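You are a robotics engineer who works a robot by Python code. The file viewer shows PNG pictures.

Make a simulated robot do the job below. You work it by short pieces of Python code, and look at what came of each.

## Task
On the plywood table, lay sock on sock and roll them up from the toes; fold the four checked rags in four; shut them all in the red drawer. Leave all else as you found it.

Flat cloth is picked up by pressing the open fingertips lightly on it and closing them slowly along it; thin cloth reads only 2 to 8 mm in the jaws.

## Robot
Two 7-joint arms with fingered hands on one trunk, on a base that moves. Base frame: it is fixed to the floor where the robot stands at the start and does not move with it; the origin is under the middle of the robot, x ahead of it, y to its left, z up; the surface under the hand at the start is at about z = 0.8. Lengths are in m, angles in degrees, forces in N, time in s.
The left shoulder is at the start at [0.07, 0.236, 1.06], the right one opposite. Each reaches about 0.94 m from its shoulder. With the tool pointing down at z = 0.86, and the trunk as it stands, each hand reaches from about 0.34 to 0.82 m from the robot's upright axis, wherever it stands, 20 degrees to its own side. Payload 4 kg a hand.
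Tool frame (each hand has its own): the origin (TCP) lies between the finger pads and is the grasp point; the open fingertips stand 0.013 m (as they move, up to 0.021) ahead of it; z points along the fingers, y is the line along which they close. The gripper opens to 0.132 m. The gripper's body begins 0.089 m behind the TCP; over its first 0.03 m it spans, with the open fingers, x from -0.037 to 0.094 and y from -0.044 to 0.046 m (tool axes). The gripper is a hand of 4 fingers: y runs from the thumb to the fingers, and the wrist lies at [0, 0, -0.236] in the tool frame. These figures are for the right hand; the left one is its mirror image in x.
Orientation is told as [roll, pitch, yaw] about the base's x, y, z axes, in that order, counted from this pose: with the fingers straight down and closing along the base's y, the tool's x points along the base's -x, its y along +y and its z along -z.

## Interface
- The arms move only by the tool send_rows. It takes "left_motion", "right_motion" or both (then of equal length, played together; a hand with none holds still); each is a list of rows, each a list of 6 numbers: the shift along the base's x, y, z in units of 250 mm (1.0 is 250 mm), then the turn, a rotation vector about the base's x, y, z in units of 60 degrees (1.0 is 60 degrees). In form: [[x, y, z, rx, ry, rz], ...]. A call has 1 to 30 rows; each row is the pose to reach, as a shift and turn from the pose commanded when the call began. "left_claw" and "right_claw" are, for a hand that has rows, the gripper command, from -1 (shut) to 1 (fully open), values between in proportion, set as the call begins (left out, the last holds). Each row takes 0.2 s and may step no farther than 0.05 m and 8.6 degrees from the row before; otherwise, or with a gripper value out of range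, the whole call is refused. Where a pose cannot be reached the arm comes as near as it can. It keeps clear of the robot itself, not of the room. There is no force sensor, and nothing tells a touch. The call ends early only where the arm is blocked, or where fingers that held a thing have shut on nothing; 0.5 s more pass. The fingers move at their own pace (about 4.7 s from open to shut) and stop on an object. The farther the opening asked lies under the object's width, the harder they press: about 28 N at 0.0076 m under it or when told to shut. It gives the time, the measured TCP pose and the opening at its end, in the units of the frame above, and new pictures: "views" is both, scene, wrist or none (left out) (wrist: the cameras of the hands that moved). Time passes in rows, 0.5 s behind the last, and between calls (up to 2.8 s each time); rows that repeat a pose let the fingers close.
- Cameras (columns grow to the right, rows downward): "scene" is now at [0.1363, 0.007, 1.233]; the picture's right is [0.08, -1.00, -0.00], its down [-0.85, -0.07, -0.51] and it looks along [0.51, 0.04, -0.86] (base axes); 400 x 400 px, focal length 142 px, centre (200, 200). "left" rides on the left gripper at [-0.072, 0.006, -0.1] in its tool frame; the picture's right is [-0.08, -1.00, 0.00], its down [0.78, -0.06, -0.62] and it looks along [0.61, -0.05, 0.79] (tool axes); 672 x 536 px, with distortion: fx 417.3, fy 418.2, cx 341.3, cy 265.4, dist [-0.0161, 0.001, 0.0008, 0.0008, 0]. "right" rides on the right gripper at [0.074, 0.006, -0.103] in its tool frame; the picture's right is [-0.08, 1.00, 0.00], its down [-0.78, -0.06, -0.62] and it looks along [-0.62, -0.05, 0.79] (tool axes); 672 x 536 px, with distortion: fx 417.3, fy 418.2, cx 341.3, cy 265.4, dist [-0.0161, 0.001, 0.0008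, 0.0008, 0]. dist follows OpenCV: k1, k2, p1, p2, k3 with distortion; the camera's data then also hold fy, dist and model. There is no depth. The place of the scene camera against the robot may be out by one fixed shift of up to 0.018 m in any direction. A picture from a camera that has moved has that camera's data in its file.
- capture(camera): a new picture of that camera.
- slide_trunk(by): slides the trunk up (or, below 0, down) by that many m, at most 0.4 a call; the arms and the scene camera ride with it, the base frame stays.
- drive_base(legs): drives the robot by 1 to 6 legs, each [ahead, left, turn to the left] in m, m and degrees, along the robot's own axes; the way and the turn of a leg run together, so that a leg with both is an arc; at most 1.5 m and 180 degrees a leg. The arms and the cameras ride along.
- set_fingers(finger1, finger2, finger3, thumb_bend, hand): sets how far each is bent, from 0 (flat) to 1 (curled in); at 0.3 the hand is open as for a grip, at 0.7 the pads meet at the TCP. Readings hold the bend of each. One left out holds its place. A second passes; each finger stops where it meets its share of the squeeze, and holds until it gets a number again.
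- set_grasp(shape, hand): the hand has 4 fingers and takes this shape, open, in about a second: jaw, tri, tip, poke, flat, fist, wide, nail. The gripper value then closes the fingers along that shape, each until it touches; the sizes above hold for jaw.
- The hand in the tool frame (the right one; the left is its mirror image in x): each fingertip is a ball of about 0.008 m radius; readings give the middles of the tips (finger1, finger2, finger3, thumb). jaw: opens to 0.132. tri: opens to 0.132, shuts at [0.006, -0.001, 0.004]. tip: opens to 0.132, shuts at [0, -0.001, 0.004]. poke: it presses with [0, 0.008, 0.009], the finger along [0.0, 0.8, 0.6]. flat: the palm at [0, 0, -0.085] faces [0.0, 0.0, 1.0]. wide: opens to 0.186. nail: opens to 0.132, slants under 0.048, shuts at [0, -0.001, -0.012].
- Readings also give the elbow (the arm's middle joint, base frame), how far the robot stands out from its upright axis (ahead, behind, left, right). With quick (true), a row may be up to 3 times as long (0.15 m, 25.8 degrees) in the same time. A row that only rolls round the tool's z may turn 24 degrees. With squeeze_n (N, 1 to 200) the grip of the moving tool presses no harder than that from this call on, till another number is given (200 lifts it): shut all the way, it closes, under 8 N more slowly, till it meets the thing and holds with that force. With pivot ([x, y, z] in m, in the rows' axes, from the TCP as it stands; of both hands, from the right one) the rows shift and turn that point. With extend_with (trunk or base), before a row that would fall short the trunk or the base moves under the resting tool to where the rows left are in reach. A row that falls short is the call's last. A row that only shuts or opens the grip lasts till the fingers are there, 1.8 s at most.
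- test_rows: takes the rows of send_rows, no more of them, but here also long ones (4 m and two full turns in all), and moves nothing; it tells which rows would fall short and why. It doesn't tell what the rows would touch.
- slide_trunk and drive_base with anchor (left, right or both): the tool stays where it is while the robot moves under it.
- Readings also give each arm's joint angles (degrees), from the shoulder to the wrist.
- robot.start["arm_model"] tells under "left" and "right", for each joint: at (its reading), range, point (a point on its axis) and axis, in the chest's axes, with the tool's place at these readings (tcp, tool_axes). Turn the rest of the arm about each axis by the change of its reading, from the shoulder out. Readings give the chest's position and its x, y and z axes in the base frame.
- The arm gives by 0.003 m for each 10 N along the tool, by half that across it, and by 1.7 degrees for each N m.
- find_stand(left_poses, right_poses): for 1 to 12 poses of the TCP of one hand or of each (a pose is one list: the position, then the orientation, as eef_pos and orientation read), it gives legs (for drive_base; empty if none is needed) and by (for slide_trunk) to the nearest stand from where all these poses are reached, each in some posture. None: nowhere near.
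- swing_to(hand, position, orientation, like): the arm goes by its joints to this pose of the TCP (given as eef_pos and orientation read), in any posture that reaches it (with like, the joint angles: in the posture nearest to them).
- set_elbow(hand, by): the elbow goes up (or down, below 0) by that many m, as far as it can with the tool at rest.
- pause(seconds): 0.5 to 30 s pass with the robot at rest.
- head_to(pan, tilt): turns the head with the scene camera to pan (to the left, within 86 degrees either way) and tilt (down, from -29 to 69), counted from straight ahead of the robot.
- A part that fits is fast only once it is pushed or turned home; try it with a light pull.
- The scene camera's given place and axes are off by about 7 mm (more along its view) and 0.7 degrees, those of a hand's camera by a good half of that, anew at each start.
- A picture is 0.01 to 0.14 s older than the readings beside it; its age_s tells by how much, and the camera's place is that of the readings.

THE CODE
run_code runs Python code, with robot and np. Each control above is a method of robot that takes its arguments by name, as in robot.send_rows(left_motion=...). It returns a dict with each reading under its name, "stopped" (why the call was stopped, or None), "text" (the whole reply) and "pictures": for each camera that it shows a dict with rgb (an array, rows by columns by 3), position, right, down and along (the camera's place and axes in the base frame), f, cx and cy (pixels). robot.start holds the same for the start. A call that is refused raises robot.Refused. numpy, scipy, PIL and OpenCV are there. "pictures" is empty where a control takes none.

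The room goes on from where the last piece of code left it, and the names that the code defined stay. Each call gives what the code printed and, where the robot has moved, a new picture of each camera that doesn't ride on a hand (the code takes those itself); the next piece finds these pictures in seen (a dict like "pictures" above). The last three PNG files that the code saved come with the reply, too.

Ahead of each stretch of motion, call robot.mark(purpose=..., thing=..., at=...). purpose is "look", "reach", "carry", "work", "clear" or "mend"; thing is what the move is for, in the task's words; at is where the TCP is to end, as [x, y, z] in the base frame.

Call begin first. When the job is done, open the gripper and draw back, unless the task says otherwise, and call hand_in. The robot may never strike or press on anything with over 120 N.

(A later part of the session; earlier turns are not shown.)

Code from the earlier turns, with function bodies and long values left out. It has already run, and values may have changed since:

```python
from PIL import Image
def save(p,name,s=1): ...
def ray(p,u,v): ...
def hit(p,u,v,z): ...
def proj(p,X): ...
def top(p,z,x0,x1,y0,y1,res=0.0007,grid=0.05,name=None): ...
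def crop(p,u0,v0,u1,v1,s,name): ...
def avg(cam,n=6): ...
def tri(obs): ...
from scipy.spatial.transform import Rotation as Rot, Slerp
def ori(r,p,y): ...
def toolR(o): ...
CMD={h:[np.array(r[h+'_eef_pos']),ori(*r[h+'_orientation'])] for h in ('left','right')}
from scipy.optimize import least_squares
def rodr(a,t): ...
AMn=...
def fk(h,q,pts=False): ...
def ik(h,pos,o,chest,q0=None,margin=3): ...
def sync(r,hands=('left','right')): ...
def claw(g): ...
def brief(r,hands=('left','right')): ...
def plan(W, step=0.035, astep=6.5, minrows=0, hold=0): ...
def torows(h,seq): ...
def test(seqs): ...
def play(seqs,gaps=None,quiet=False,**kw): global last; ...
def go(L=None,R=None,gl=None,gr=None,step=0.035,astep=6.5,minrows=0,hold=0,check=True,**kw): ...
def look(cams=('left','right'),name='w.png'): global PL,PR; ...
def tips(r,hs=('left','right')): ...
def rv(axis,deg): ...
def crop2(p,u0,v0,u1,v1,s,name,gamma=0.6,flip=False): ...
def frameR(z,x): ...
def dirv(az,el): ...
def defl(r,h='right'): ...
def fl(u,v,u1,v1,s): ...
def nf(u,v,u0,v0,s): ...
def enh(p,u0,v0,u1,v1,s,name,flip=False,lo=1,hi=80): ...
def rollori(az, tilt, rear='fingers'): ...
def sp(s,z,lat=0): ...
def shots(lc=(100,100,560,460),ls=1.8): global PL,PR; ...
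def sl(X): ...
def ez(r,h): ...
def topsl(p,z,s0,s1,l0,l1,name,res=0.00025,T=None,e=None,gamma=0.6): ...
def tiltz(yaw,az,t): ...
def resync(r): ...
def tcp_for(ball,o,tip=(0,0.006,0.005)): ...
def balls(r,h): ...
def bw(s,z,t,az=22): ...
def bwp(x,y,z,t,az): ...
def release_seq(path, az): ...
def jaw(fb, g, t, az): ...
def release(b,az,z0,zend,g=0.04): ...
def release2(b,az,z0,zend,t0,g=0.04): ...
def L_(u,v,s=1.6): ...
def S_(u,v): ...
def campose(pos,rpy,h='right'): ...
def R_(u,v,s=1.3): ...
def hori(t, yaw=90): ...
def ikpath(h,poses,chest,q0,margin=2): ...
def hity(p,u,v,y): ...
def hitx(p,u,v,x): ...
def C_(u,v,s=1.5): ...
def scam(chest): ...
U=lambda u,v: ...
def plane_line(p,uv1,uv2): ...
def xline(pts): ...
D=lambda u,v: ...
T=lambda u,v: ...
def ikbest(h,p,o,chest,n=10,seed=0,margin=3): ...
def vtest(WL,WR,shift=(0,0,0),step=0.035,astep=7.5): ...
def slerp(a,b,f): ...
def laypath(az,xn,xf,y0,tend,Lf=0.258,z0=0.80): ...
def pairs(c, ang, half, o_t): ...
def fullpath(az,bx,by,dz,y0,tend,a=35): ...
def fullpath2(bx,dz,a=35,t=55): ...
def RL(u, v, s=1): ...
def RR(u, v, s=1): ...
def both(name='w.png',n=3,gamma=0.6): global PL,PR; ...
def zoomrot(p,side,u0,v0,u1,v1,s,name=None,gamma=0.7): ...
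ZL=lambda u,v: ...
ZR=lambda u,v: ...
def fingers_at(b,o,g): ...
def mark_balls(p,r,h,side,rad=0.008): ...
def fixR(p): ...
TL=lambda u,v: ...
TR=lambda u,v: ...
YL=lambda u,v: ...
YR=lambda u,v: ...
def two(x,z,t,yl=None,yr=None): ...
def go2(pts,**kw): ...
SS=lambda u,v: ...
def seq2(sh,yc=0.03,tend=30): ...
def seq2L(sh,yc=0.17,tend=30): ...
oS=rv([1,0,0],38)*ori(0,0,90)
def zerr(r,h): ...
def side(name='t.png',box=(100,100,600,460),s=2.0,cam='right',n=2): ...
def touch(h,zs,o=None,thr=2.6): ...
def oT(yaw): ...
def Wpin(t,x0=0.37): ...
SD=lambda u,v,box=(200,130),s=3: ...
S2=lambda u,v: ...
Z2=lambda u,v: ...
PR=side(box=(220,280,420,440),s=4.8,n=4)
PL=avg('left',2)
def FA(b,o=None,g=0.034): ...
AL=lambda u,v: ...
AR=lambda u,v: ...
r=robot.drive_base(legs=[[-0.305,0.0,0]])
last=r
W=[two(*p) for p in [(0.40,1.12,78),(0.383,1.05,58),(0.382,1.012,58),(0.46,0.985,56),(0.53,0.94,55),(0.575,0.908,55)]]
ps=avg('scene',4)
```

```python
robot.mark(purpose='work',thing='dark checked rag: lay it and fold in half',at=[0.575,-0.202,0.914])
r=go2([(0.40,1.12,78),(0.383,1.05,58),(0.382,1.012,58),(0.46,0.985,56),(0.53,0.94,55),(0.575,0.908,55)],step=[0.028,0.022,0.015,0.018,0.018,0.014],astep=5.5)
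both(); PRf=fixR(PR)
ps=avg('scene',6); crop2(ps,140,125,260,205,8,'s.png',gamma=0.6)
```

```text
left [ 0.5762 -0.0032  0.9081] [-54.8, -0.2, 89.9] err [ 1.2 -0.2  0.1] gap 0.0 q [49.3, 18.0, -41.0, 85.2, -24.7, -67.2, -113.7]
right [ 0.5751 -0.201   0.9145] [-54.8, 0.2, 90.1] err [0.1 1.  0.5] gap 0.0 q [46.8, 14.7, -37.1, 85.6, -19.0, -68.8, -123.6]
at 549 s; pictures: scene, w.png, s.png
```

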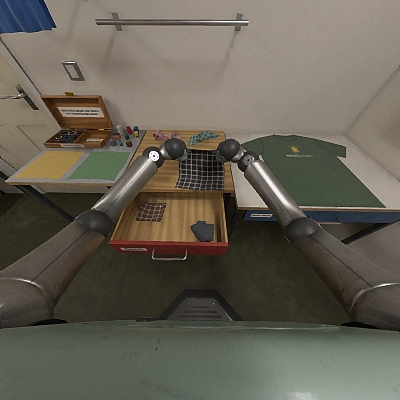

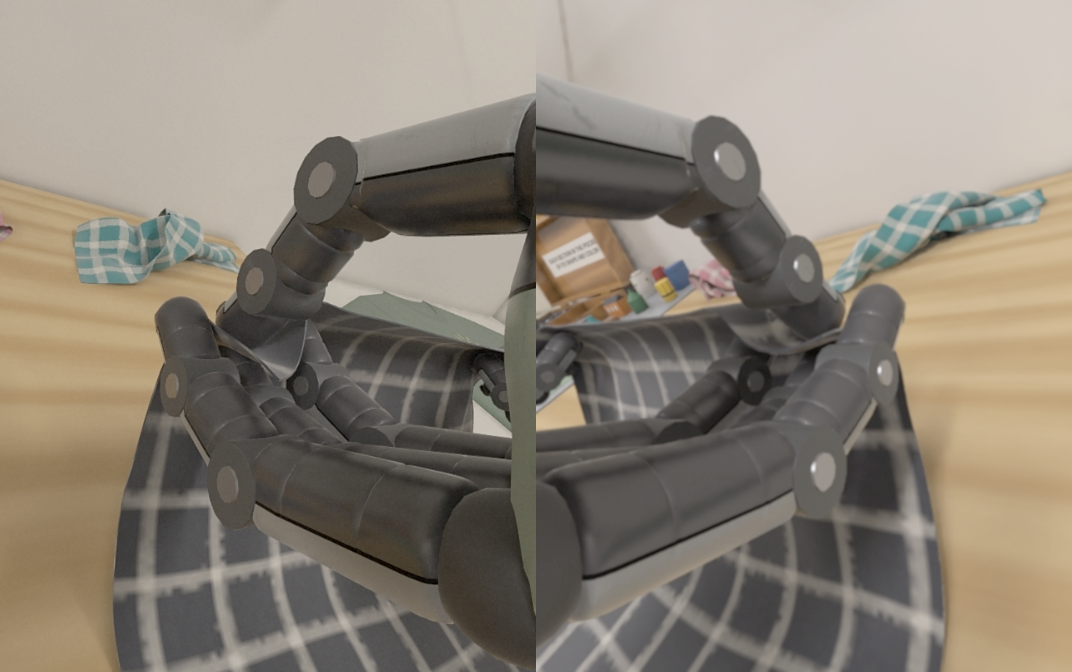

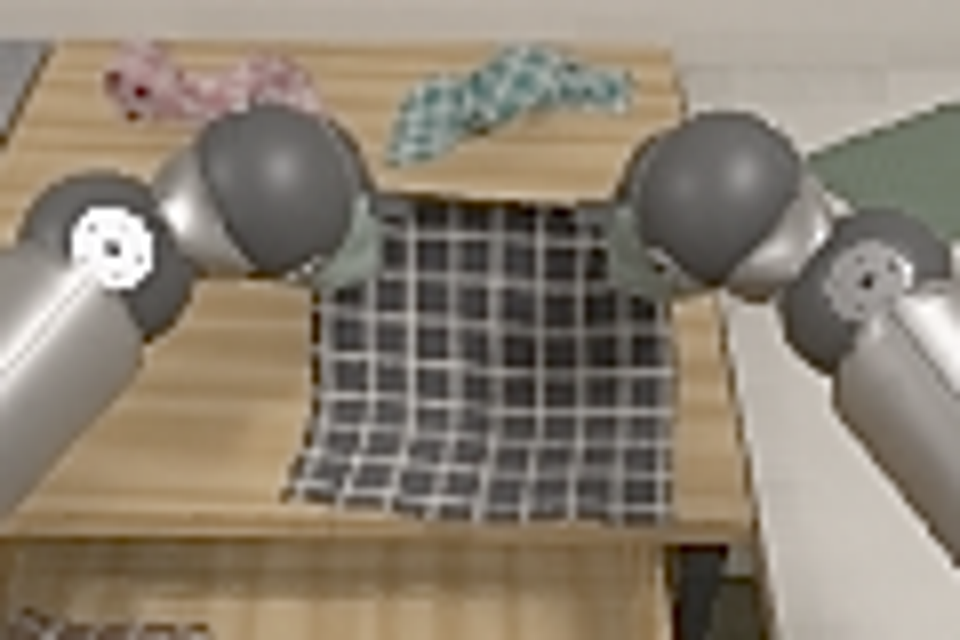

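```python
robot.mark(purpose='work',thing='dark checked rag: fold in half',at=[0.44,-0.202,0.83])
r=go2([(0.548,0.897,54),(0.50,0.878,52),(0.46,0.852,50)],step=0.014,astep=5)
both(); PRf=fixR(PR)
a=zoomrot(PL,'L',50,230,300,560,2.8,gamma=0.5); b=zoomrot(PR,'R',250,220,500,550,2.8,gamma=0.5)
Image.fromarray(np.hstack([a,b])).save('t.png')
BL=lambda u,v:RL(50+(u+.5)/2.8-.5,230+(v+.5)/2.8-.5)
BR=lambda u,v:RR(250+(u-700+.5)/2.8-.5,220+(v+.5)/2.8-.5)
```

```text
left [ 0.4605 -0.0035  0.8518] [-49.8, 0.0, 89.8] err [ 0.5 -0.5 -0.2] gap 0.0 q [33.2, 21.3, -36.7, 105.4, -29.4, -77.7, -109.7]
right [ 0.4601 -0.2023  0.8583] [-49.9, 0.1, 90.1] err [ 0.1 -0.3  0.3] gap 0.0 q [31.6, 19.2, -35.3, 105.9, -22.7, -78.8, -118.7]
at 552 s; pictures: scene, w.png, t.png
```

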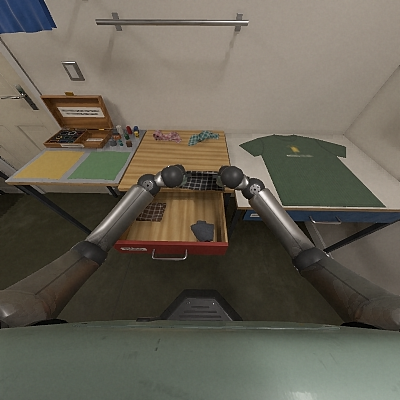

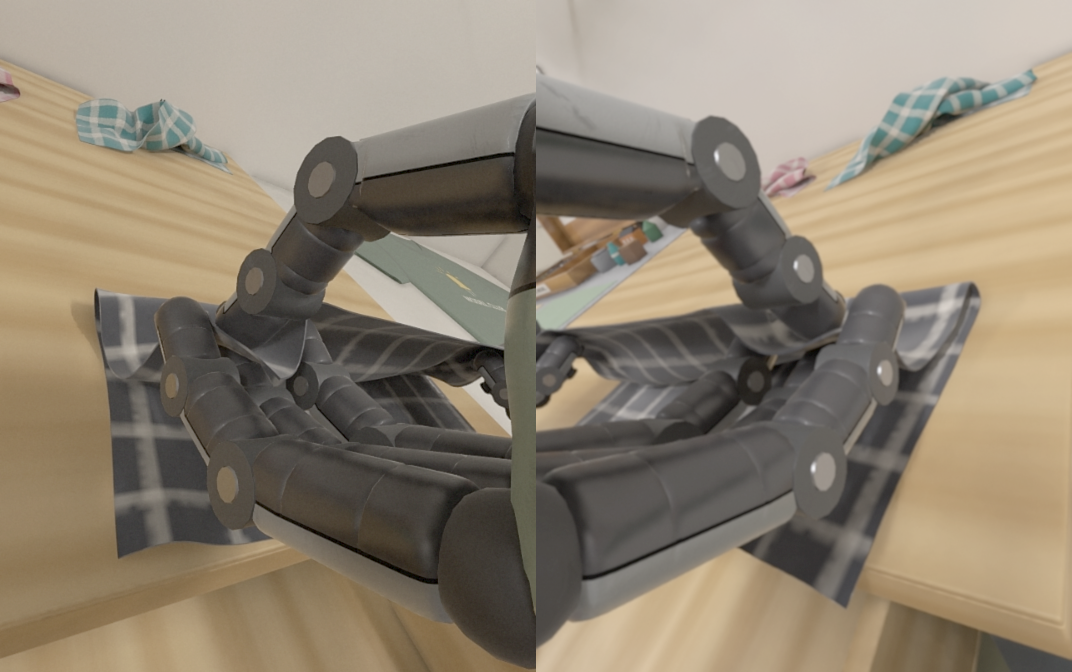

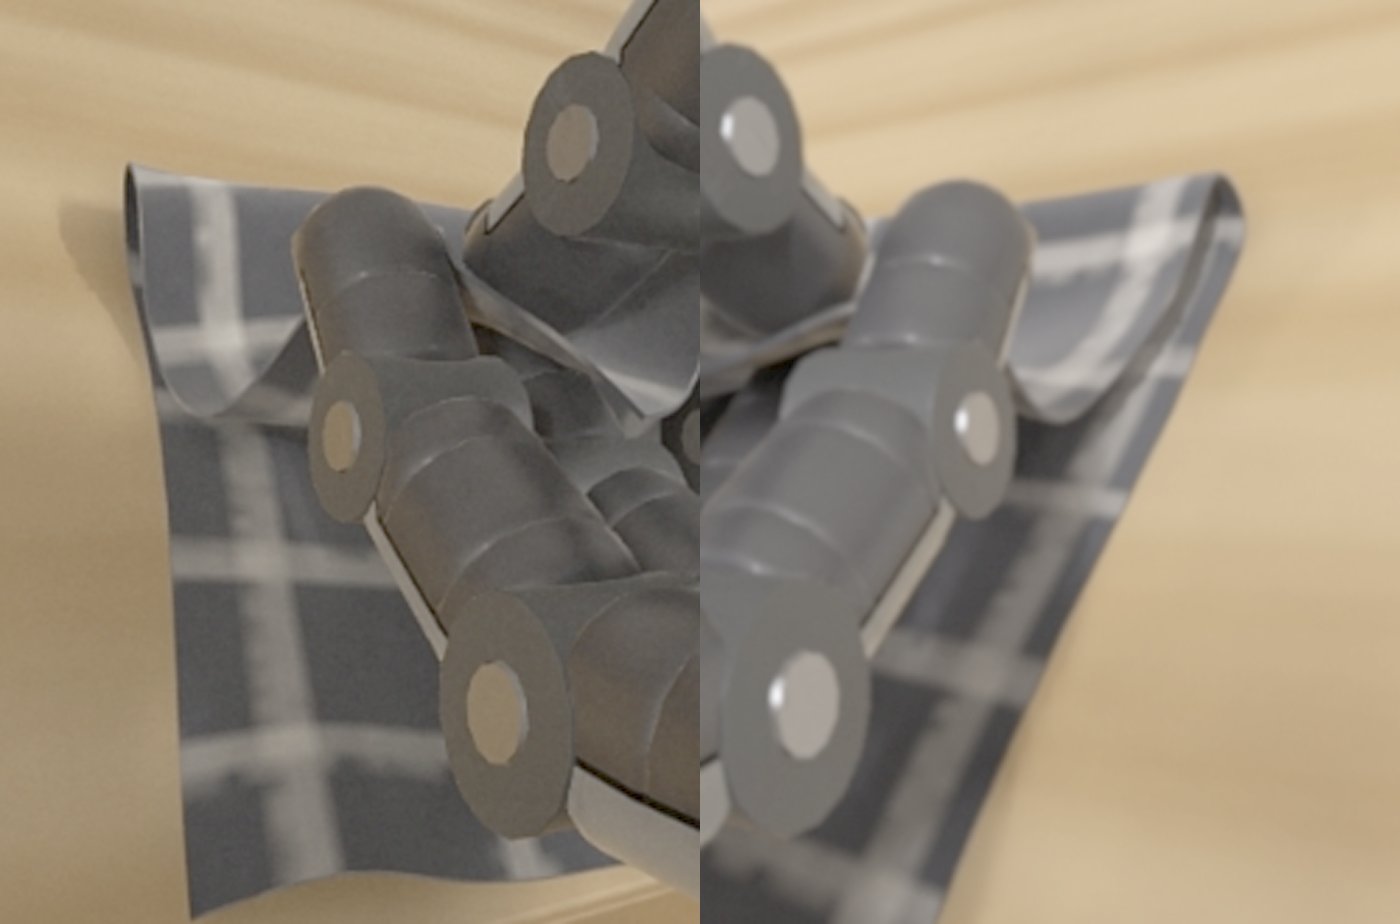

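```python
print('lower L',hit(PL,*RL(118,558),0.797),[np.round(hit(PL,*BL(u,v),0.797)[:2],3) for u,v in [(185,762),(172,560),(158,398),(135,270)]],'crest',hit(PL,*BL(131,165),0.812))
print('lower R',hit(PRf,*RR(846-536,606),0.803),[np.round(hit(PRf,*BR(u,v),0.805)[:2],3) for u,v in [(945,905),(1035,690),(1122,505),(1188,360),(1243,230)]],'crest',hit(PRf,*BR(1222,175),0.82))
a=top(PL,0.797,0.39,0.59,-0.07,0.05,res=0.0003,grid=0.02); b=top(PRf,0.805,0.39,0.59,-0.27,-0.15,res=0.0003,grid=0.02)
Image.fromarray((255*(np.hstack([a,b])/255.)**0.6).astype(np.uint8)).save('s.png')
```

```text
lower L [0.42770784 0.02749306 0.797     ] [array([0.444, 0.025]), array([0.47 , 0.021]), array([0.498, 0.017]), array([0.526, 0.015])] crest [0.5320168  0.01833176 0.812     ]
lower R [ 0.40756599 -0.21322907  0.803     ] [array([ 0.425, -0.216]), array([ 0.453, -0.218]), array([ 0.483, -0.221]), array([ 0.512, -0.224]), array([ 0.545, -0.227])] crest [ 0.53818062 -0.228114    0.82      ]
at 552 s; pictures: s.png
```

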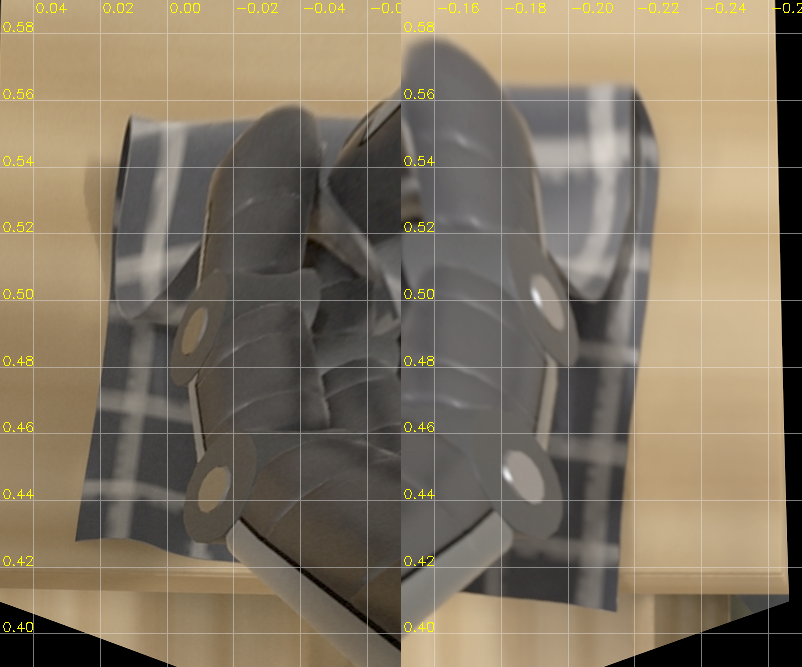

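```python
Rz=rv([0,0,1],-5)
r=go(L=[([0.443,0.006,0.823],Rz*hori(46))],R=[([0.424,-0.196,0.829],Rz*hori(46))],step=0.008)
both('w0.png')
robot.mark(purpose='clear',thing='dark checked rag',at=[0.38,-0.19,0.84])
def release_hem(Rz,t0=46):
    bs={h:toolR(CMD[h][1])@np.array([0,0.010,0.005])+CMD[h][0] for h in ('left','right')}
    prof=[(0,0,t0,0.004),(0,0,t0-1,0.009),(0,-0.001,t0-3,0.015),(-0.002,-0.002,t0-5,0.02),(-0.006,-0.003,t0-8,0.024),(-0.012,-0.003,t0-10,0.024),(-0.02,-0.003,t0-11,0.024),(-0.03,-0.003,t0-12,0.024),(-0.042,0.0,t0-12,0.024),(-0.055,0.008,t0-12,0.024)]
    seq={h:[fingers_at(b+Rz.apply([dx,0,dz]),Rz*hori(t),g) for dx,dz,t,g in prof] for h,b in bs.items()}
    print(test(seq))
    return play(seq,{'left':0.024,'right':0.024})
r=release_hem(Rz)
both(); PRf=fixR(PR)
a=top(PL,0.799,0.38,0.58,-0.11,0.05,res=0.0003,grid=0.02); b=top(PRf,0.806,0.38,0.58,-0.26,-0.10,res=0.0003,grid=0.02)
Image.fromarray((255*(np.hstack([a,b])/255.)**0.6).astype(np.uint8)).save('s.png')
```

```text
left [0.443  0.0057 0.8233] [-46.1, 0.3, 84.9] err [ 0.  -0.3  0.3] gap 0.0 q [26.4, 18.6, -27.0, 106.0, -38.9, -74.7, -113.0]
right [ 0.4242 -0.1947  0.8294] [-45.9, 0.1, 85.2] err [0.2 1.3 0.4] gap 0.0 q [30.0, 19.5, -40.0, 108.1, -19.9, -85.2, -113.6]
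every row is in reach
left [0.3995 0.0107 0.835 ] [-33.8, 0.2, 85.1] err [ 0.9  0.8 -0.7] gap 0.024 q [20.4, -10.5, 0.9, 108.6, -56.4, -98.8, -130.9]
right [ 0.3802 -0.192   0.8415] [-34.1, 0.0, 85.0] err [ 0.6  0.1 -0.2] gap 0.0238 q [21.5, 3.0, -22.6, 112.1, -23.9, -101.1, -129.9]
at 562 s; pictures: scene, w0.png, w.png, s.png
```

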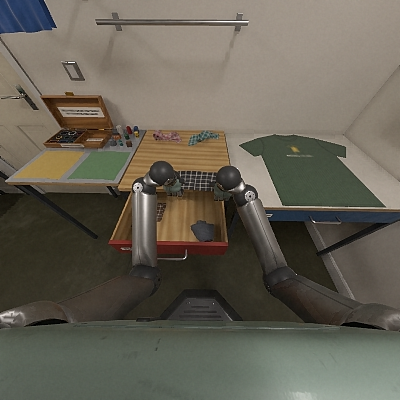

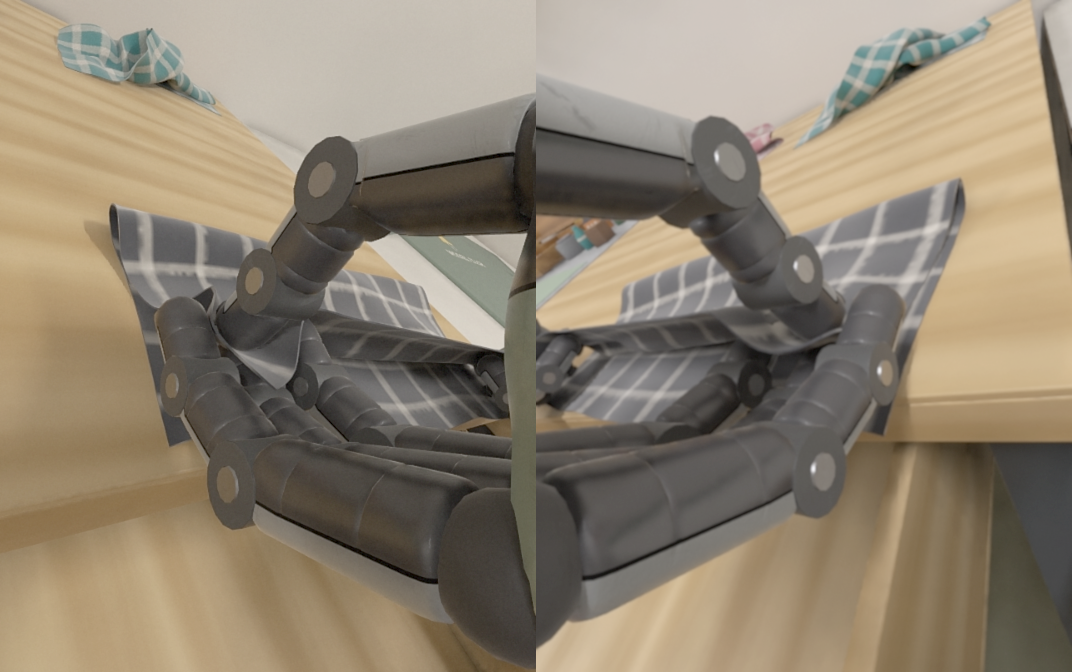

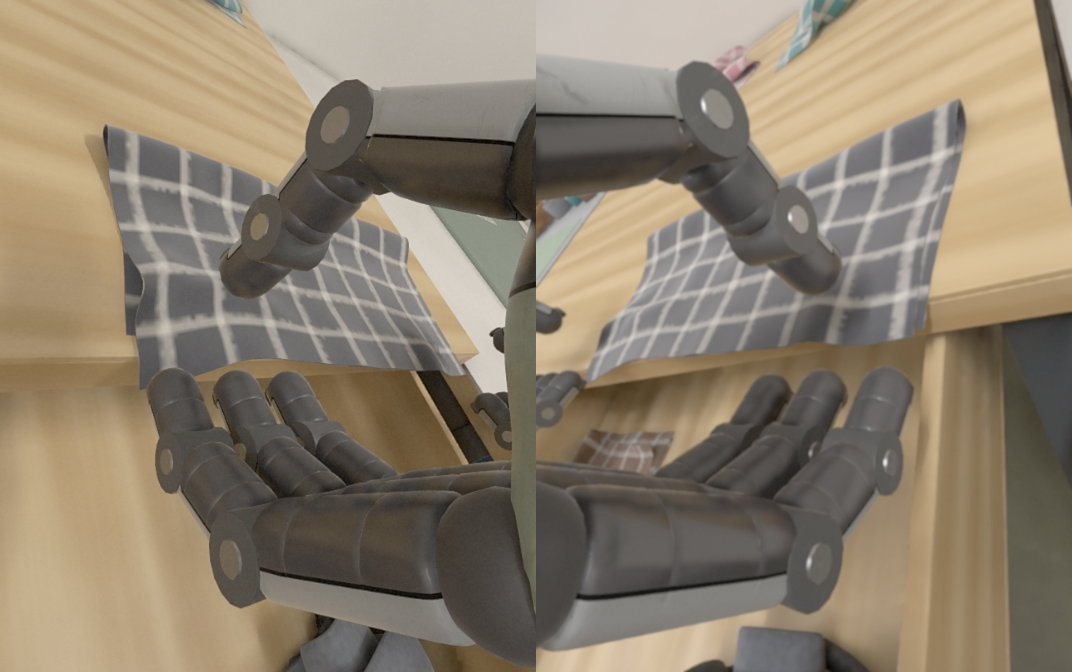

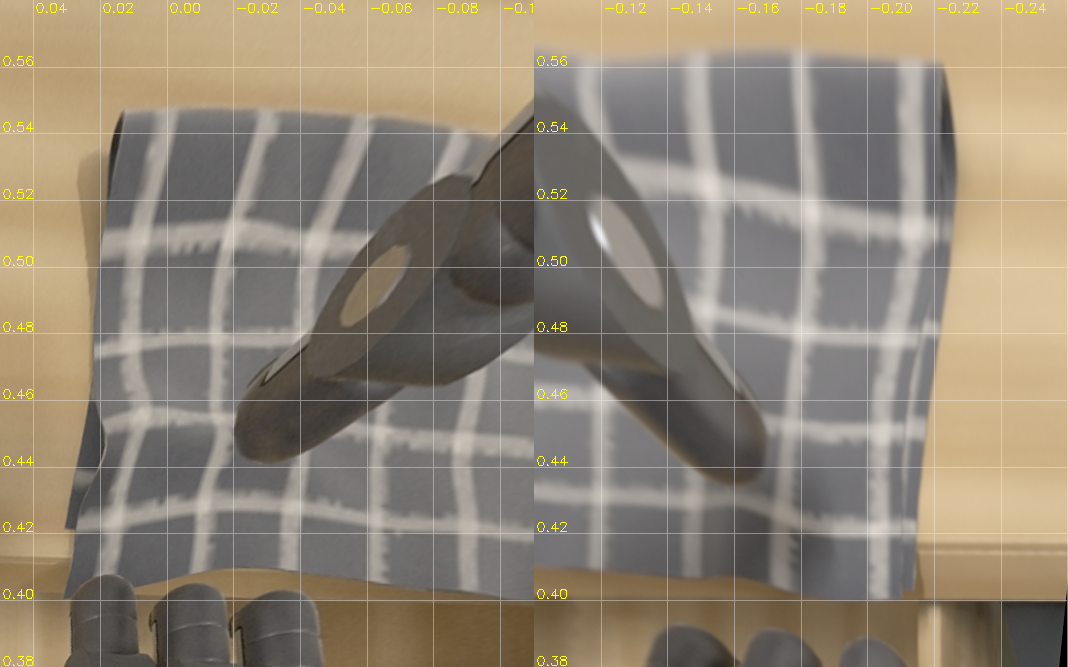

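```python
robot.mark(purpose='reach',thing='dark checked rag: turn it on the table',at=[0.475,-0.095,0.81])
WL=[([0.385,-0.01,0.862],hori(22,70)),([0.355,-0.06,0.868],hori(8,35)),([0.325,-0.095,0.858],ori(0,0,-4))]
WR=[([0.365,-0.21,0.865],slerp(CMD['right'][1],oS,0.3)),([0.335,-0.25,0.875],slerp(CMD['right'][1],oS,0.65)),([0.30,-0.275,0.875],oS)]
print(vtest(WL,WR,step=0.02,astep=6.5))
```

```text
(15, "left hand would fall short: row 4, 5, 6, 7, 8, 9, 10, 11, 12, 13, 14, 15 (row 4: the arm would meet the robot's body; short by 0.004 m and 3.0 degrees; another posture of the arm reaches the last pose; with extend_with the robot looks for a place from which the rows are in reach)\nright hand would fall short: row 4, 5, 6, 7, 8, 9, 10, 11, 12, 13, 14, 15 (row 4: the arm would meet the robot's body; short by 0.007 m and 2.0 degrees; another posture of the arm reaches the last pose; with extend_with the robot looks for a place from which the rows are in reach)")
at 562 s; pictures: scene
```

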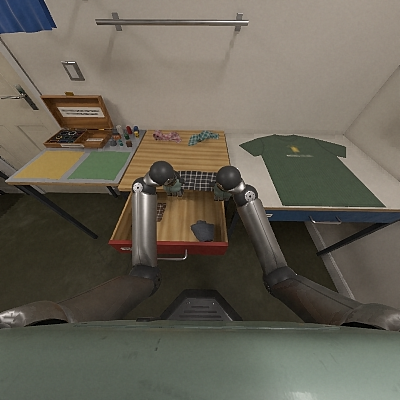

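```python
for dz,dx,t,yw in [(0.0,-0.005,24,85),(0.005,0.0,20,85),(0.01,-0.02,26,60),(0.02,0.01,30,50),(0.01,0,15,85)]:
    WL=[(CMD['left'][0]+[dx,0,dz],rv([0,0,1],-5)*hori(t,yw+5)),([0.355,-0.06,0.868],hori(8,35)),([0.325,-0.095,0.858],ori(0,0,-4))]
    print('L',dz,dx,t,yw,vtest(WL,None,step=0.02,astep=5)[1][:140])
    WR=[(CMD['right'][0]+[dx,0,dz],rv([0,0,1],-5)*hori(t)),([0.335,-0.25,0.875],slerp(CMD['right'][1],oS,0.65)),([0.30,-0.275,0.875],oS)]
    print('R',dz,dx,t,vtest(None,WR,step=0.02,astep=5)[1][:140])
print(last['left_elbow'],last['right_elbow'])
```

```text
L 0.0 -0.005 24 85 left hand would fall short: row 6, 7, 8, 9, 10, 11, 12, 13, 14, 15, 16, 17, 18, 19, 20, 21 (row 6: the arm would meet the robot's body; shor
R 0.0 -0.005 24 right hand would fall short: row 6, 7, 8, 9, 10, 11, 12 (row 6: joint 6, 7 at its end (1 is at the shoulder); short by 0.014 m and 4.0 degre
L 0.005 0.0 20 85 left hand would fall short: row 7, 8, 9, 10, 11, 12, 13, 14, 15, 16, 17, 18, 19, 20, 21, 22 (row 7: the arm would meet the robot's body; sho
R 0.005 0.0 20 right hand would fall short: row 6, 7, 8, 9, 10, 11, 12 (row 6: joint 6 at its end (1 is at the shoulder); short by 0.019 m and 5.0 degrees;
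L 0.01 -0.02 26 60 left hand would fall short: row 6, 7, 8, 9, 10, 11, 12, 13, 14, 15, 16, 17, 18, 19, 20 (row 6: the arm would meet the robot's body; short by
R 0.01 -0.02 26 right hand would fall short: row 5, 6, 7, 8, 9, 10, 11, 12 (row 5: joint 6 at its end (1 is at the shoulder); short by 0.006 m and 2.0 degre
L 0.02 0.01 30 50 left hand would fall short: row 7, 8, 9, 10, 11, 12, 13, 14, 15, 16, 17, 18, 19, 20, 21 (row 7: the arm would meet the robot's body; short b
R 0.02 0.01 30 right hand would fall short: row 5, 6, 7, 8, 9, 10, 11 (row 5: joint 6, 7 at its end (1 is at the shoulder); short by 0.008 m and 2.0 degree
L 0.01 0 15 85 left hand would fall short: row 6, 7, 8, 9, 10, 11, 12, 13, 14, 15, 16, 17, 18, 19, 20, 21, 22 (row 6: joint 6, 7 at its end (1 is at the sh
R 0.01 0 15 right hand would fall short: row 5, 6, 7, 8, 9, 10, 11, 12, 13 (row 5: joint 6 at its end (1 is at the shoulder); short by 0.008 m and 5.0 d
[-0.0028, 0.0709, 0.8451] [-0.0009, -0.344, 0.8412]
at 562 s; pictures: scene
```

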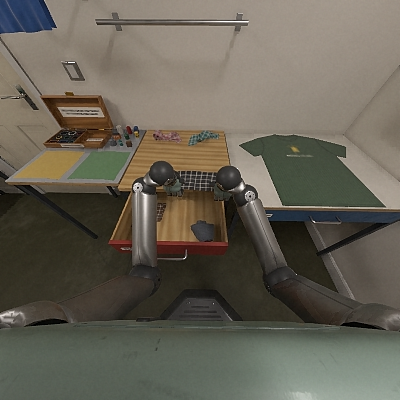

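```python
r=robot.set_elbow(hand='left',by=0.36); last=r; print(r['time_s'],r['left_elbow'],r['stopped']); 
r=robot.set_elbow(hand='right',by=0.33); last=r; print(r['time_s'],r['right_elbow'],r['stopped']); brief(r)
WL=[([0.385,-0.01,0.862],hori(22,70)),([0.355,-0.06,0.868],hori(8,35)),([0.325,-0.095,0.858],ori(0,0,-4))]
WR=[([0.365,-0.21,0.865],slerp(CMD['right'][1],oS,0.3)),([0.335,-0.25,0.875],slerp(CMD['right'][1],oS,0.65)),([0.30,-0.275,0.875],oS)]
print(vtest(WL,WR,step=0.02,astep=6.5))
```

```text
562.0 [-0.0031, 0.07, 0.8451] None
563.8 [0.058, -0.4201, 0.8912] None
left [0.3992 0.0103 0.8358] [-33.9, 0.2, 85.1] err [0.6 0.4 0.1] gap 0.024 q [20.4, -10.3, 0.7, 108.6, -56.4, -98.6, -130.6]
right [ 0.3801 -0.1925  0.8415] [-34.1, -0.2, 84.9] err [ 0.5 -0.4 -0.2] gap 0.0238 q [35.8, 17.8, -54.2, 110.1, 50.3, -103.3, -170.6]
(15, "left hand would fall short: row 4, 5, 6, 7, 8, 9, 10, 11, 12, 13, 14, 15 (row 4: the arm would meet the robot's body; short by 0.005 m and 3.0 degrees; another posture of the arm reaches the last pose; with extend_with the robot looks for a place from which the rows are in reach)\nright hand would fall short: row 5, 6, 7, 8, 9, 10, 11, 12, 13, 14, 15 (row 5: the arm would meet the robot's body; short by 0.01 m and 4.0 degrees; another posture of the arm reaches the last pose; with extend_with the robot looks for a place from which the rows are in reach)")
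at 564 s; pictures: scene
```

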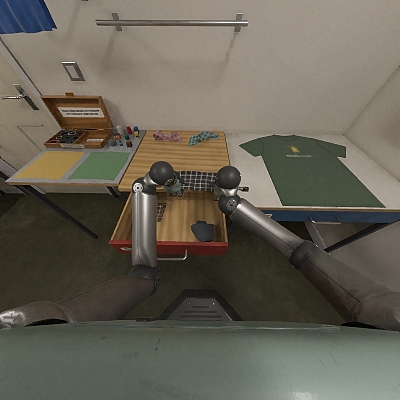

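```python
def jpath(h,q0,q1,chest,n=13):
    for f in np.linspace(0,1,n):
        q=np.array(q0)+(np.array(q1)-np.array(q0))*f
        p,Rm,pts=fk(h,q,True); p=p+chest
        sx=1 if h=='right' else -1
        probes=np.array([[0.03,0.07,0.013],[-0.03,0.07,0.013],[0,-0.07,0.013],[0.094*sx,0,-0.09],[0,0.07,-0.04]])@Rm.T+p
        print('  %.2f'%f,np.round(p,3),'z axis',np.round(Rm[:,2],2),'low %.3f'%probes[:,2].min(),'elbow',np.round(pts[3]+chest,2))
ch=np.array(last['chest position'])
qL1,e1=ik('left',[0.325,-0.095,0.87],ori(0,0,-4),ch,np.array([110,6,-116,85,-68,22,-101.]));print(np.round(qL1),e1)
jpath('left',last['left_joint angles'],qL1,ch)
qR1,e1=ik('right',[0.30,-0.275,0.885],oS,ch,np.array([94,60,-100,104,-55,27,-39.]));print(np.round(qR1),e1)
jpath('right',last['right_joint angles'],qR1,ch)
```

```text
[ 114.    4. -122.   86.  -62.   26. -102.] 0.00045913008867566965
  0.00 [0.397 0.014 0.841] z axis [ 0.56 -0.05 -0.83] low 0.791 elbow [-0.    0.07  0.85]
  0.08 [ 0.43  -0.085  0.925] z axis [ 0.7  -0.23 -0.68] low 0.864 elbow [0.04 0.07 0.87]
  0.17 [ 0.428 -0.182  0.996] z axis [ 0.74 -0.41 -0.53] low 0.929 elbow [0.07 0.08 0.9 ]
  0.25 [ 0.397 -0.27   1.043] z axis [ 0.69 -0.58 -0.44] low 0.971 elbow [0.1  0.08 0.93]
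  0.33 [ 0.35  -0.341  1.061] z axis [ 0.58 -0.71 -0.4 ] low 0.987 elbow [0.13 0.08 0.96]
  0.42 [ 0.3   -0.389  1.05 ] z axis [ 0.44 -0.78 -0.43] low 0.976 elbow [0.15 0.08 1.  ]
  0.50 [ 0.259 -0.411  1.016] z axis [ 0.31 -0.79 -0.52] low 0.945 elbow [0.17 0.09 1.04]
  0.58 [ 0.234 -0.407  0.969] z axis [ 0.21 -0.74 -0.64] low 0.903 elbow [0.18 0.09 1.08]
  0.67 [ 0.228 -0.377  0.92 ] z axis [ 0.14 -0.63 -0.77] low 0.861 elbow [0.19 0.1  1.12]
  0.75 [ 0.24  -0.326  0.879] z axis [ 0.09 -0.48 -0.87] low 0.831 elbow [0.19 0.11 1.16]
  0.83 [ 0.265 -0.257  0.855] z axis [ 0.06 -0.31 -0.95] low 0.818 elbow [0.19 0.11 1.2 ]
  0.92 [ 0.296 -0.178  0.851] z axis [ 0.03 -0.14 -0.99] low 0.827 elbow [0.18 0.12 1.24]
  1.00 [ 0.325 -0.095  0.87 ] z axis [ 0. -0. -1.] low 0.857 elbow [0.17 0.13 1.28]
[ 94.  59. -98. 104. -56.  27. -38.] 0.0001719526405096772
  0.00 [ 0.378 -0.189  0.846] z axis [ 0.56 -0.04 -0.82] low 0.795 elbow [ 0.06 -0.42  0.89]
  0.08 [ 0.429 -0.194  0.893] z axis [ 0.75 -0.09 -0.66] low 0.830 elbow [ 0.08 -0.44  0.91]
  0.17 [ 0.466 -0.184  0.94 ] z axis [ 0.88 -0.06 -0.47] low 0.871 elbow [ 0.09 -0.46  0.94]
  0.25 [ 0.489 -0.163  0.979] z axis [ 0.95  0.04 -0.31] low 0.907 elbow [ 0.1  -0.48  0.96]
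  0.33 [ 0.499 -0.137  1.003] z axis [ 0.96  0.19 -0.2 ] low 0.931 elbow [ 0.11 -0.49  0.99]
  0.42 [ 0.498 -0.114  1.01 ] z axis [ 0.93  0.34 -0.16] low 0.938 elbow [ 0.11 -0.51  1.01]
  0.50 [ 0.489 -0.099  1.   ] z axis [ 0.85  0.49 -0.19] low 0.928 elbow [ 0.11 -0.53  1.04]
  0.58 [ 0.473 -0.098  0.978] z axis [ 0.75  0.6  -0.28] low 0.905 elbow [ 0.11 -0.55  1.06]
  0.67 [ 0.45  -0.113  0.949] z axis [ 0.63  0.66 -0.41] low 0.875 elbow [ 0.1  -0.56  1.09]
  0.75 [ 0.422 -0.142  0.92 ] z axis [ 0.49  0.68 -0.54] low 0.849 elbow [ 0.09 -0.58  1.11]
  0.83 [ 0.387 -0.183  0.897] z axis [ 0.33  0.67 -0.66] low 0.834 elbow [ 0.08 -0.59  1.13]
  0.92 [ 0.346 -0.229  0.885] z axis [ 0.17  0.64 -0.75] low 0.836 elbow [ 0.07 -0.61  1.15]
  1.00 [ 0.3   -0.275  0.885] z axis [ 0.    0.62 -0.79] low 0.856 elbow [ 0.05 -0.62  1.16]
at 564 s; pictures: none, as the robot has not moved
```

```python
import itertools
res=[]
for p1,t1,yw in itertools.product([(0.39,0.03,0.86),(0.39,0.08,0.87),(0.42,0.02,0.88),(0.36,0.06,0.87),(0.40,-0.03,0.87)],(30,42,52),(85,110,60)):
    WL=[(np.array(p1),hori(t1,yw)),(np.array([0.37,p1[1]-0.02,0.872]),hori(15,min(yw,85))),([0.325,-0.095,0.858],ori(0,0,-4))]
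    n,t=vtest(WL,None,step=0.02,astep=6.5)
    if 'every' in t: print(p1,t1,yw,n)
print('done')
```

```text
done
at 564 s; pictures: scene
```

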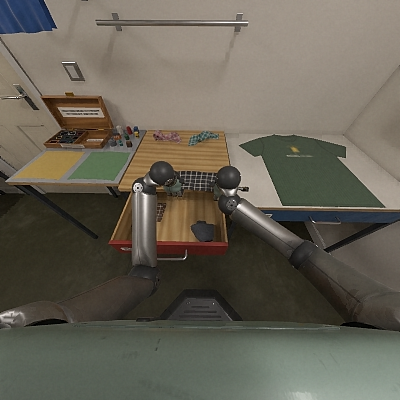

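```python
def swivel(h,p,o,chest,q0,n=14):
    m=AMn[h]; Rt=toolR(o); pp=np.array(p)-chest; q=np.array(q0,float); out=[]
    q,e=ik(h,p,o,chest,q,1)
    for q3 in np.linspace(q[2],-120,n):
        f=lambda x:np.r_[(fk(h,x)[0]-pp)*1000,Rot.from_matrix(fk(h,x)[1]@Rt.T).as_rotvec()*200,(x[2]-q3)]
        q=least_squares(f,q).x; out.append(np.round(q).astype(int).tolist())
    return out
for p,t in (([0.40,0.02,0.862],52),([0.40,0.02,0.862],60)):
    print(t); 
    for q in swivel('left',p,hori(t),ch,[30,15,-25,105,-35,-80,-110],8): print('  ',q)
for yw,t in ((30,62),(20,55),(40,70)):
    print(yw,t,vtest(None,[([0.375,-0.21,0.87],hori(45)),([0.31,-0.27,0.90],rv([0,0,1],yw)*hori(t))],step=0.02,astep=6.5)[1][:200])
```

```text
52
   [28, 27, -35, 118, -43, -80, -94]
   [44, 31, -47, 115, -73, -75, -55]
   [54, 35, -59, 115, -75, -71, -43]
   [63, 37, -71, 115, -73, -67, -34]
   [73, 37, -84, 115, -70, -63, -28]
   [83, 36, -96, 115, -67, -59, -21]
   [93, 33, -108, 116, -62, -56, -15]
   [102, 29, -120, 116, -57, -52, -8]
60
   [54, 44, -77, 120, -11, -75, -88]
   [62, 44, -83, 119, -28, -74, -67]
   [70, 42, -89, 119, -38, -73, -53]
   [76, 41, -95, 119, -45, -72, -42]
   [82, 39, -102, 118, -49, -70, -34]
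   [87, 36, -108, 118, -51, -69, -26]
   [93, 33, -114, 118, -53, -67, -19]
   [98, 30, -120, 118, -53, -65, -12]
30 62 right hand would fall short: row 5, 6, 7, 8 (row 5: the arm would meet the robot's body; short by 0.008 m and 3.0 degrees; another posture of the arm reaches the last pose; with extend_with the robot 
20 55 right hand would fall short: row 6, 7 (row 6: the arm would meet the robot's body; short by 0.024 m and 5.0 degrees; another posture of the arm reaches the last pose; with extend_with the robot looks 
40 70 right hand would fall short: row 5 (row 5: the arm would meet the robot's body; short by 0.006 m and 3.0 degrees; another posture of the arm reaches the last pose; with extend_with the robot looks for
at 564 s; pictures: scene
```

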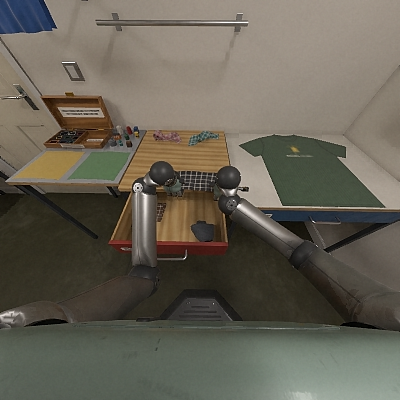

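```python
robot.mark(purpose='reach',thing='dark checked rag: turn it on the table',at=[0.475,-0.095,0.81])
r=go(L=[([0.405,0.0,0.866],hori(58))],R=[([0.395,-0.21,0.872],hori(58))],step=0.015,astep=6.5)
print(r['left_elbow'],r['right_elbow'])
```

```text
left [4.055e-01 4.000e-04 8.661e-01] [-58.1, 0.0, 90.2] err [0.5 0.4 0.1] gap 0.024 q [47.2, 38.6, -64.6, 118.7, -25.5, -78.3, -84.4]
right [ 0.396  -0.2104  0.8722] [-57.8, -0.1, 90.1] err [ 1.  -0.4  0.2] gap 0.0238 q [35.0, 33.5, -63.5, 120.3, 36.5, -78.3, -148.1]
[0.071, 0.328, 0.969] [0.03, -0.5061, 0.913]
at 566 s; pictures: scene
```

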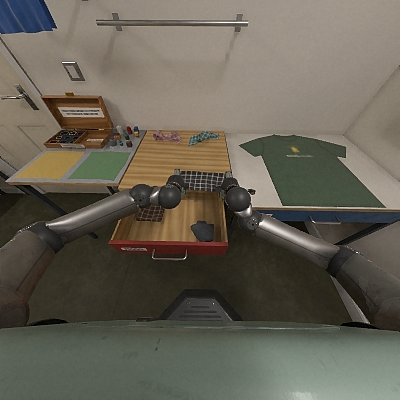

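```python
import inspect
p=avg('scene',3)
save(p,'s.png') if False else None
from PIL import Image
Image.fromarray(np.asarray(p['rgb']).astype(np.uint8)).resize((1000,1000),Image.LANCZOS).save('s.png')
print(CMD)
```

```text
{'left': [array([0.405, 0.   , 0.866]), Rotation.from_matrix(array([[ 0.        , -0.52991926, -0.8480481 ],
                            [ 1.        ,  0.        ,  0.        ],
                            [ 0.        , -0.8480481 ,  0.52991926]]))], 'right': [array([ 0.395, -0.21 ,  0.872]), Rotation.from_matrix(array([[ 0.        , -0.52991926, -0.8480481 ],
                            [ 1.        ,  0.        ,  0.        ],
                            [ 0.        , -0.8480481 ,  0.52991926]]))]}
at 566 s; pictures: s.png
```

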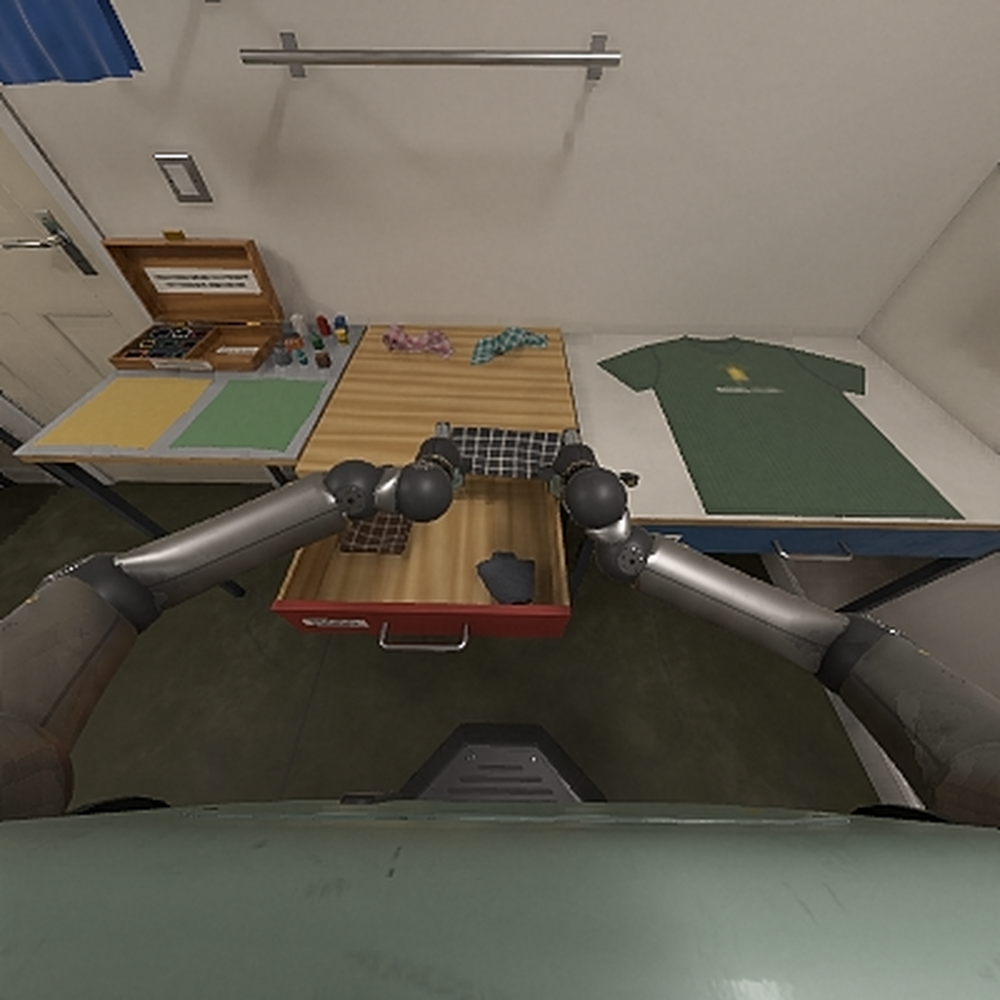

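```python
print(vtest([([0.36,-0.05,0.875],hori(30,60)),([0.325,-0.095,0.858],ori(0,0,-4))],None))
print(vtest(None,[([0.30,-0.275,0.875],oS)]))
print(oS.as_euler('xyz',degrees=True), toolR(oS))
print(last.keys())
print(last['text'])
```

```text
(15, 'every row is in reach')
(10, 'every row is in reach')
[  0. -38.  90.] [[ 0.00000000e+00 -1.00000000e+00 -5.55111512e-17]
 [-7.88010754e-01  0.00000000e+00  6.15661475e-01]
 [-6.15661475e-01  5.55111512e-17 -7.88010754e-01]]
dict_keys(['stopped', 'text', 'time_s', 'left_eef_pos', 'left_orientation', 'left_finger_gap', 'left_shape', 'left_bend', 'left_fingertips', 'left_joint angles', 'left_elbow', 'right_eef_pos', 'right_orientation', 'right_finger_gap', 'right_shape', 'right_bend', 'right_fingertips', 'right_joint angles', 'right_elbow', "left joints allow a turn about the tool's z of", "right joints allow a turn about the tool's z of", 'trunk travel left (down, up)', 'robot x, y, heading', 'stands out', 'chest position', 'chest axes', 'head pan, tilt', 'pictures'])
time_s: 565.5
left_eef_pos: [0.4055, 0.0004, 0.8661]
left_orientation: [-58.1, 0.0, 90.2]
left_finger_gap: 0.024
left_shape: jaw
left_bend: [0.63, 0.63, 0.63, 0.62]
left_fingertips: [[-0.0232, 0.0201, 0.0059], [0.0001, 0.0198, 0.005], [0.0235, 0.0205, 0.0054], [-0.0002, -0.022, 0.0035]]
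left_joint angles: [47.2, 38.6, -64.6, 118.7, -25.5, -78.3, -84.4]
left_elbow: [0.071, 0.328, 0.969]
right_eef_pos: [0.396, -0.2104, 0.8722]
right_orientation: [-57.8, -0.1, 90.1]
right_finger_gap: 0.0238
right_shape: jaw
right_bend: [0.63, 0.63, 0.62, 0.63]
right_fingertips: [[0.0226, 0.0194, 0.0059], [-0.0002, 0.0194, 0.0044], [-0.0236, 0.0207, 0.0052], [0.0001, -0.0216, 0.0036]]
right_joint angles: [35.0, 33.5, -63.5, 120.3, 36.5, -78.3, -148.1]
right_elbow: [0.03, -0.5061, 0.913]
left joints allow a turn about the tool's z of: [190.0, -280.0]
right joints allow a turn about the tool's z of: [160.0, -190.0]
trunk travel left (down, up): [-0.634, 0.306]
robot x, y, heading: [-0.2226, -0.1022, -0.4]
stands out: [0.66, 0.29, 0.51, 0.48]
chest position: [-0.2196, -0.1006, 1.1546]
chest axes: [[1.0, -0.0065, -0.0033], [0.0065, 1.0, -0.0001], [0.0033, 0.0001, 1.0]]
head pan, tilt: [0.1, 52.0]
at 566 s; pictures: scene
```

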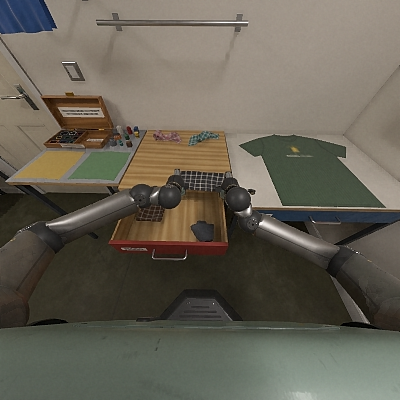

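```python
robot.mark(purpose='reach',thing='dark checked rag',at=[0.475,-0.095,0.858])
r=go(L=[([0.36,-0.05,0.875],hori(30,60)),([0.325,-0.095,0.858],ori(0,0,-4))],R=[([0.35,-0.245,0.88],slerp(hori(58),oS,0.5)),([0.30,-0.275,0.875],oS)],gl=0.11,gr=0.12,astep=7.5)
print(r['left_elbow'],r['right_elbow'])
```

```text
left [ 0.3256 -0.0953  0.858 ] [-0.1, 0.0, -4.0] err [ 0.6 -0.3  0. ] gap 0.1091 q [108.5, 7.1, -114.2, 85.9, -69.2, 19.6, -105.1]
right [ 0.3006 -0.2758  0.8752] [0.4, -38.1, 89.8] err [ 0.6 -0.8  0.2] gap 0.119 q [71.3, 56.7, -67.5, 101.2, -72.4, 19.3, -44.7]
[0.1831, 0.147, 1.252] [0.051, -0.6121, 1.097]
at 574 s; pictures: scene
```

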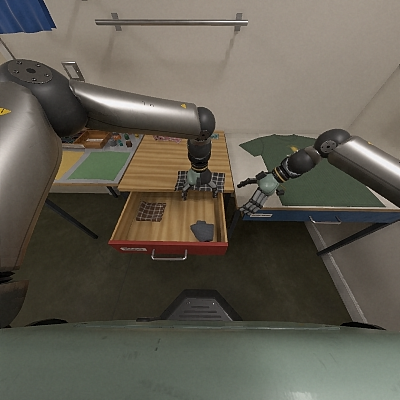

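```python
r=robot.drive_base(legs=[[0.148,0,0]]); resync(r); last=r; brief(r); print(r['robot x, y, heading'],r['chest position'])
pl=avg('left',3); pr=fixR(avg('right',3))
top(pl,0.802,0.38,0.62,-0.28,0.1,res=0.0004,grid=0.05,name='a.png')
top(pr,0.805,0.38,0.62,-0.28,0.1,res=0.0004,grid=0.05,name='b.png')
side()
```

```text
left [ 0.4748 -0.0972  0.8572] [-0.1, 0.0, -4.0] err [-1.5  0.   1.2] gap 0.1091 q [108.5, 7.1, -114.3, 85.8, -69.2, 19.7, -105.1]
right [ 0.4492 -0.2777  0.8743] [0.5, -38.2, 89.7] err [-1.5  0.   1.2] gap 0.119 q [71.3, 56.7, -67.5, 101.1, -72.4, 19.4, -44.7]
[-0.0752, -0.1001, -0.5] [-0.0698, -0.1033, 1.1538]
at 576 s; pictures: scene, a.png, b.png, t.png
```

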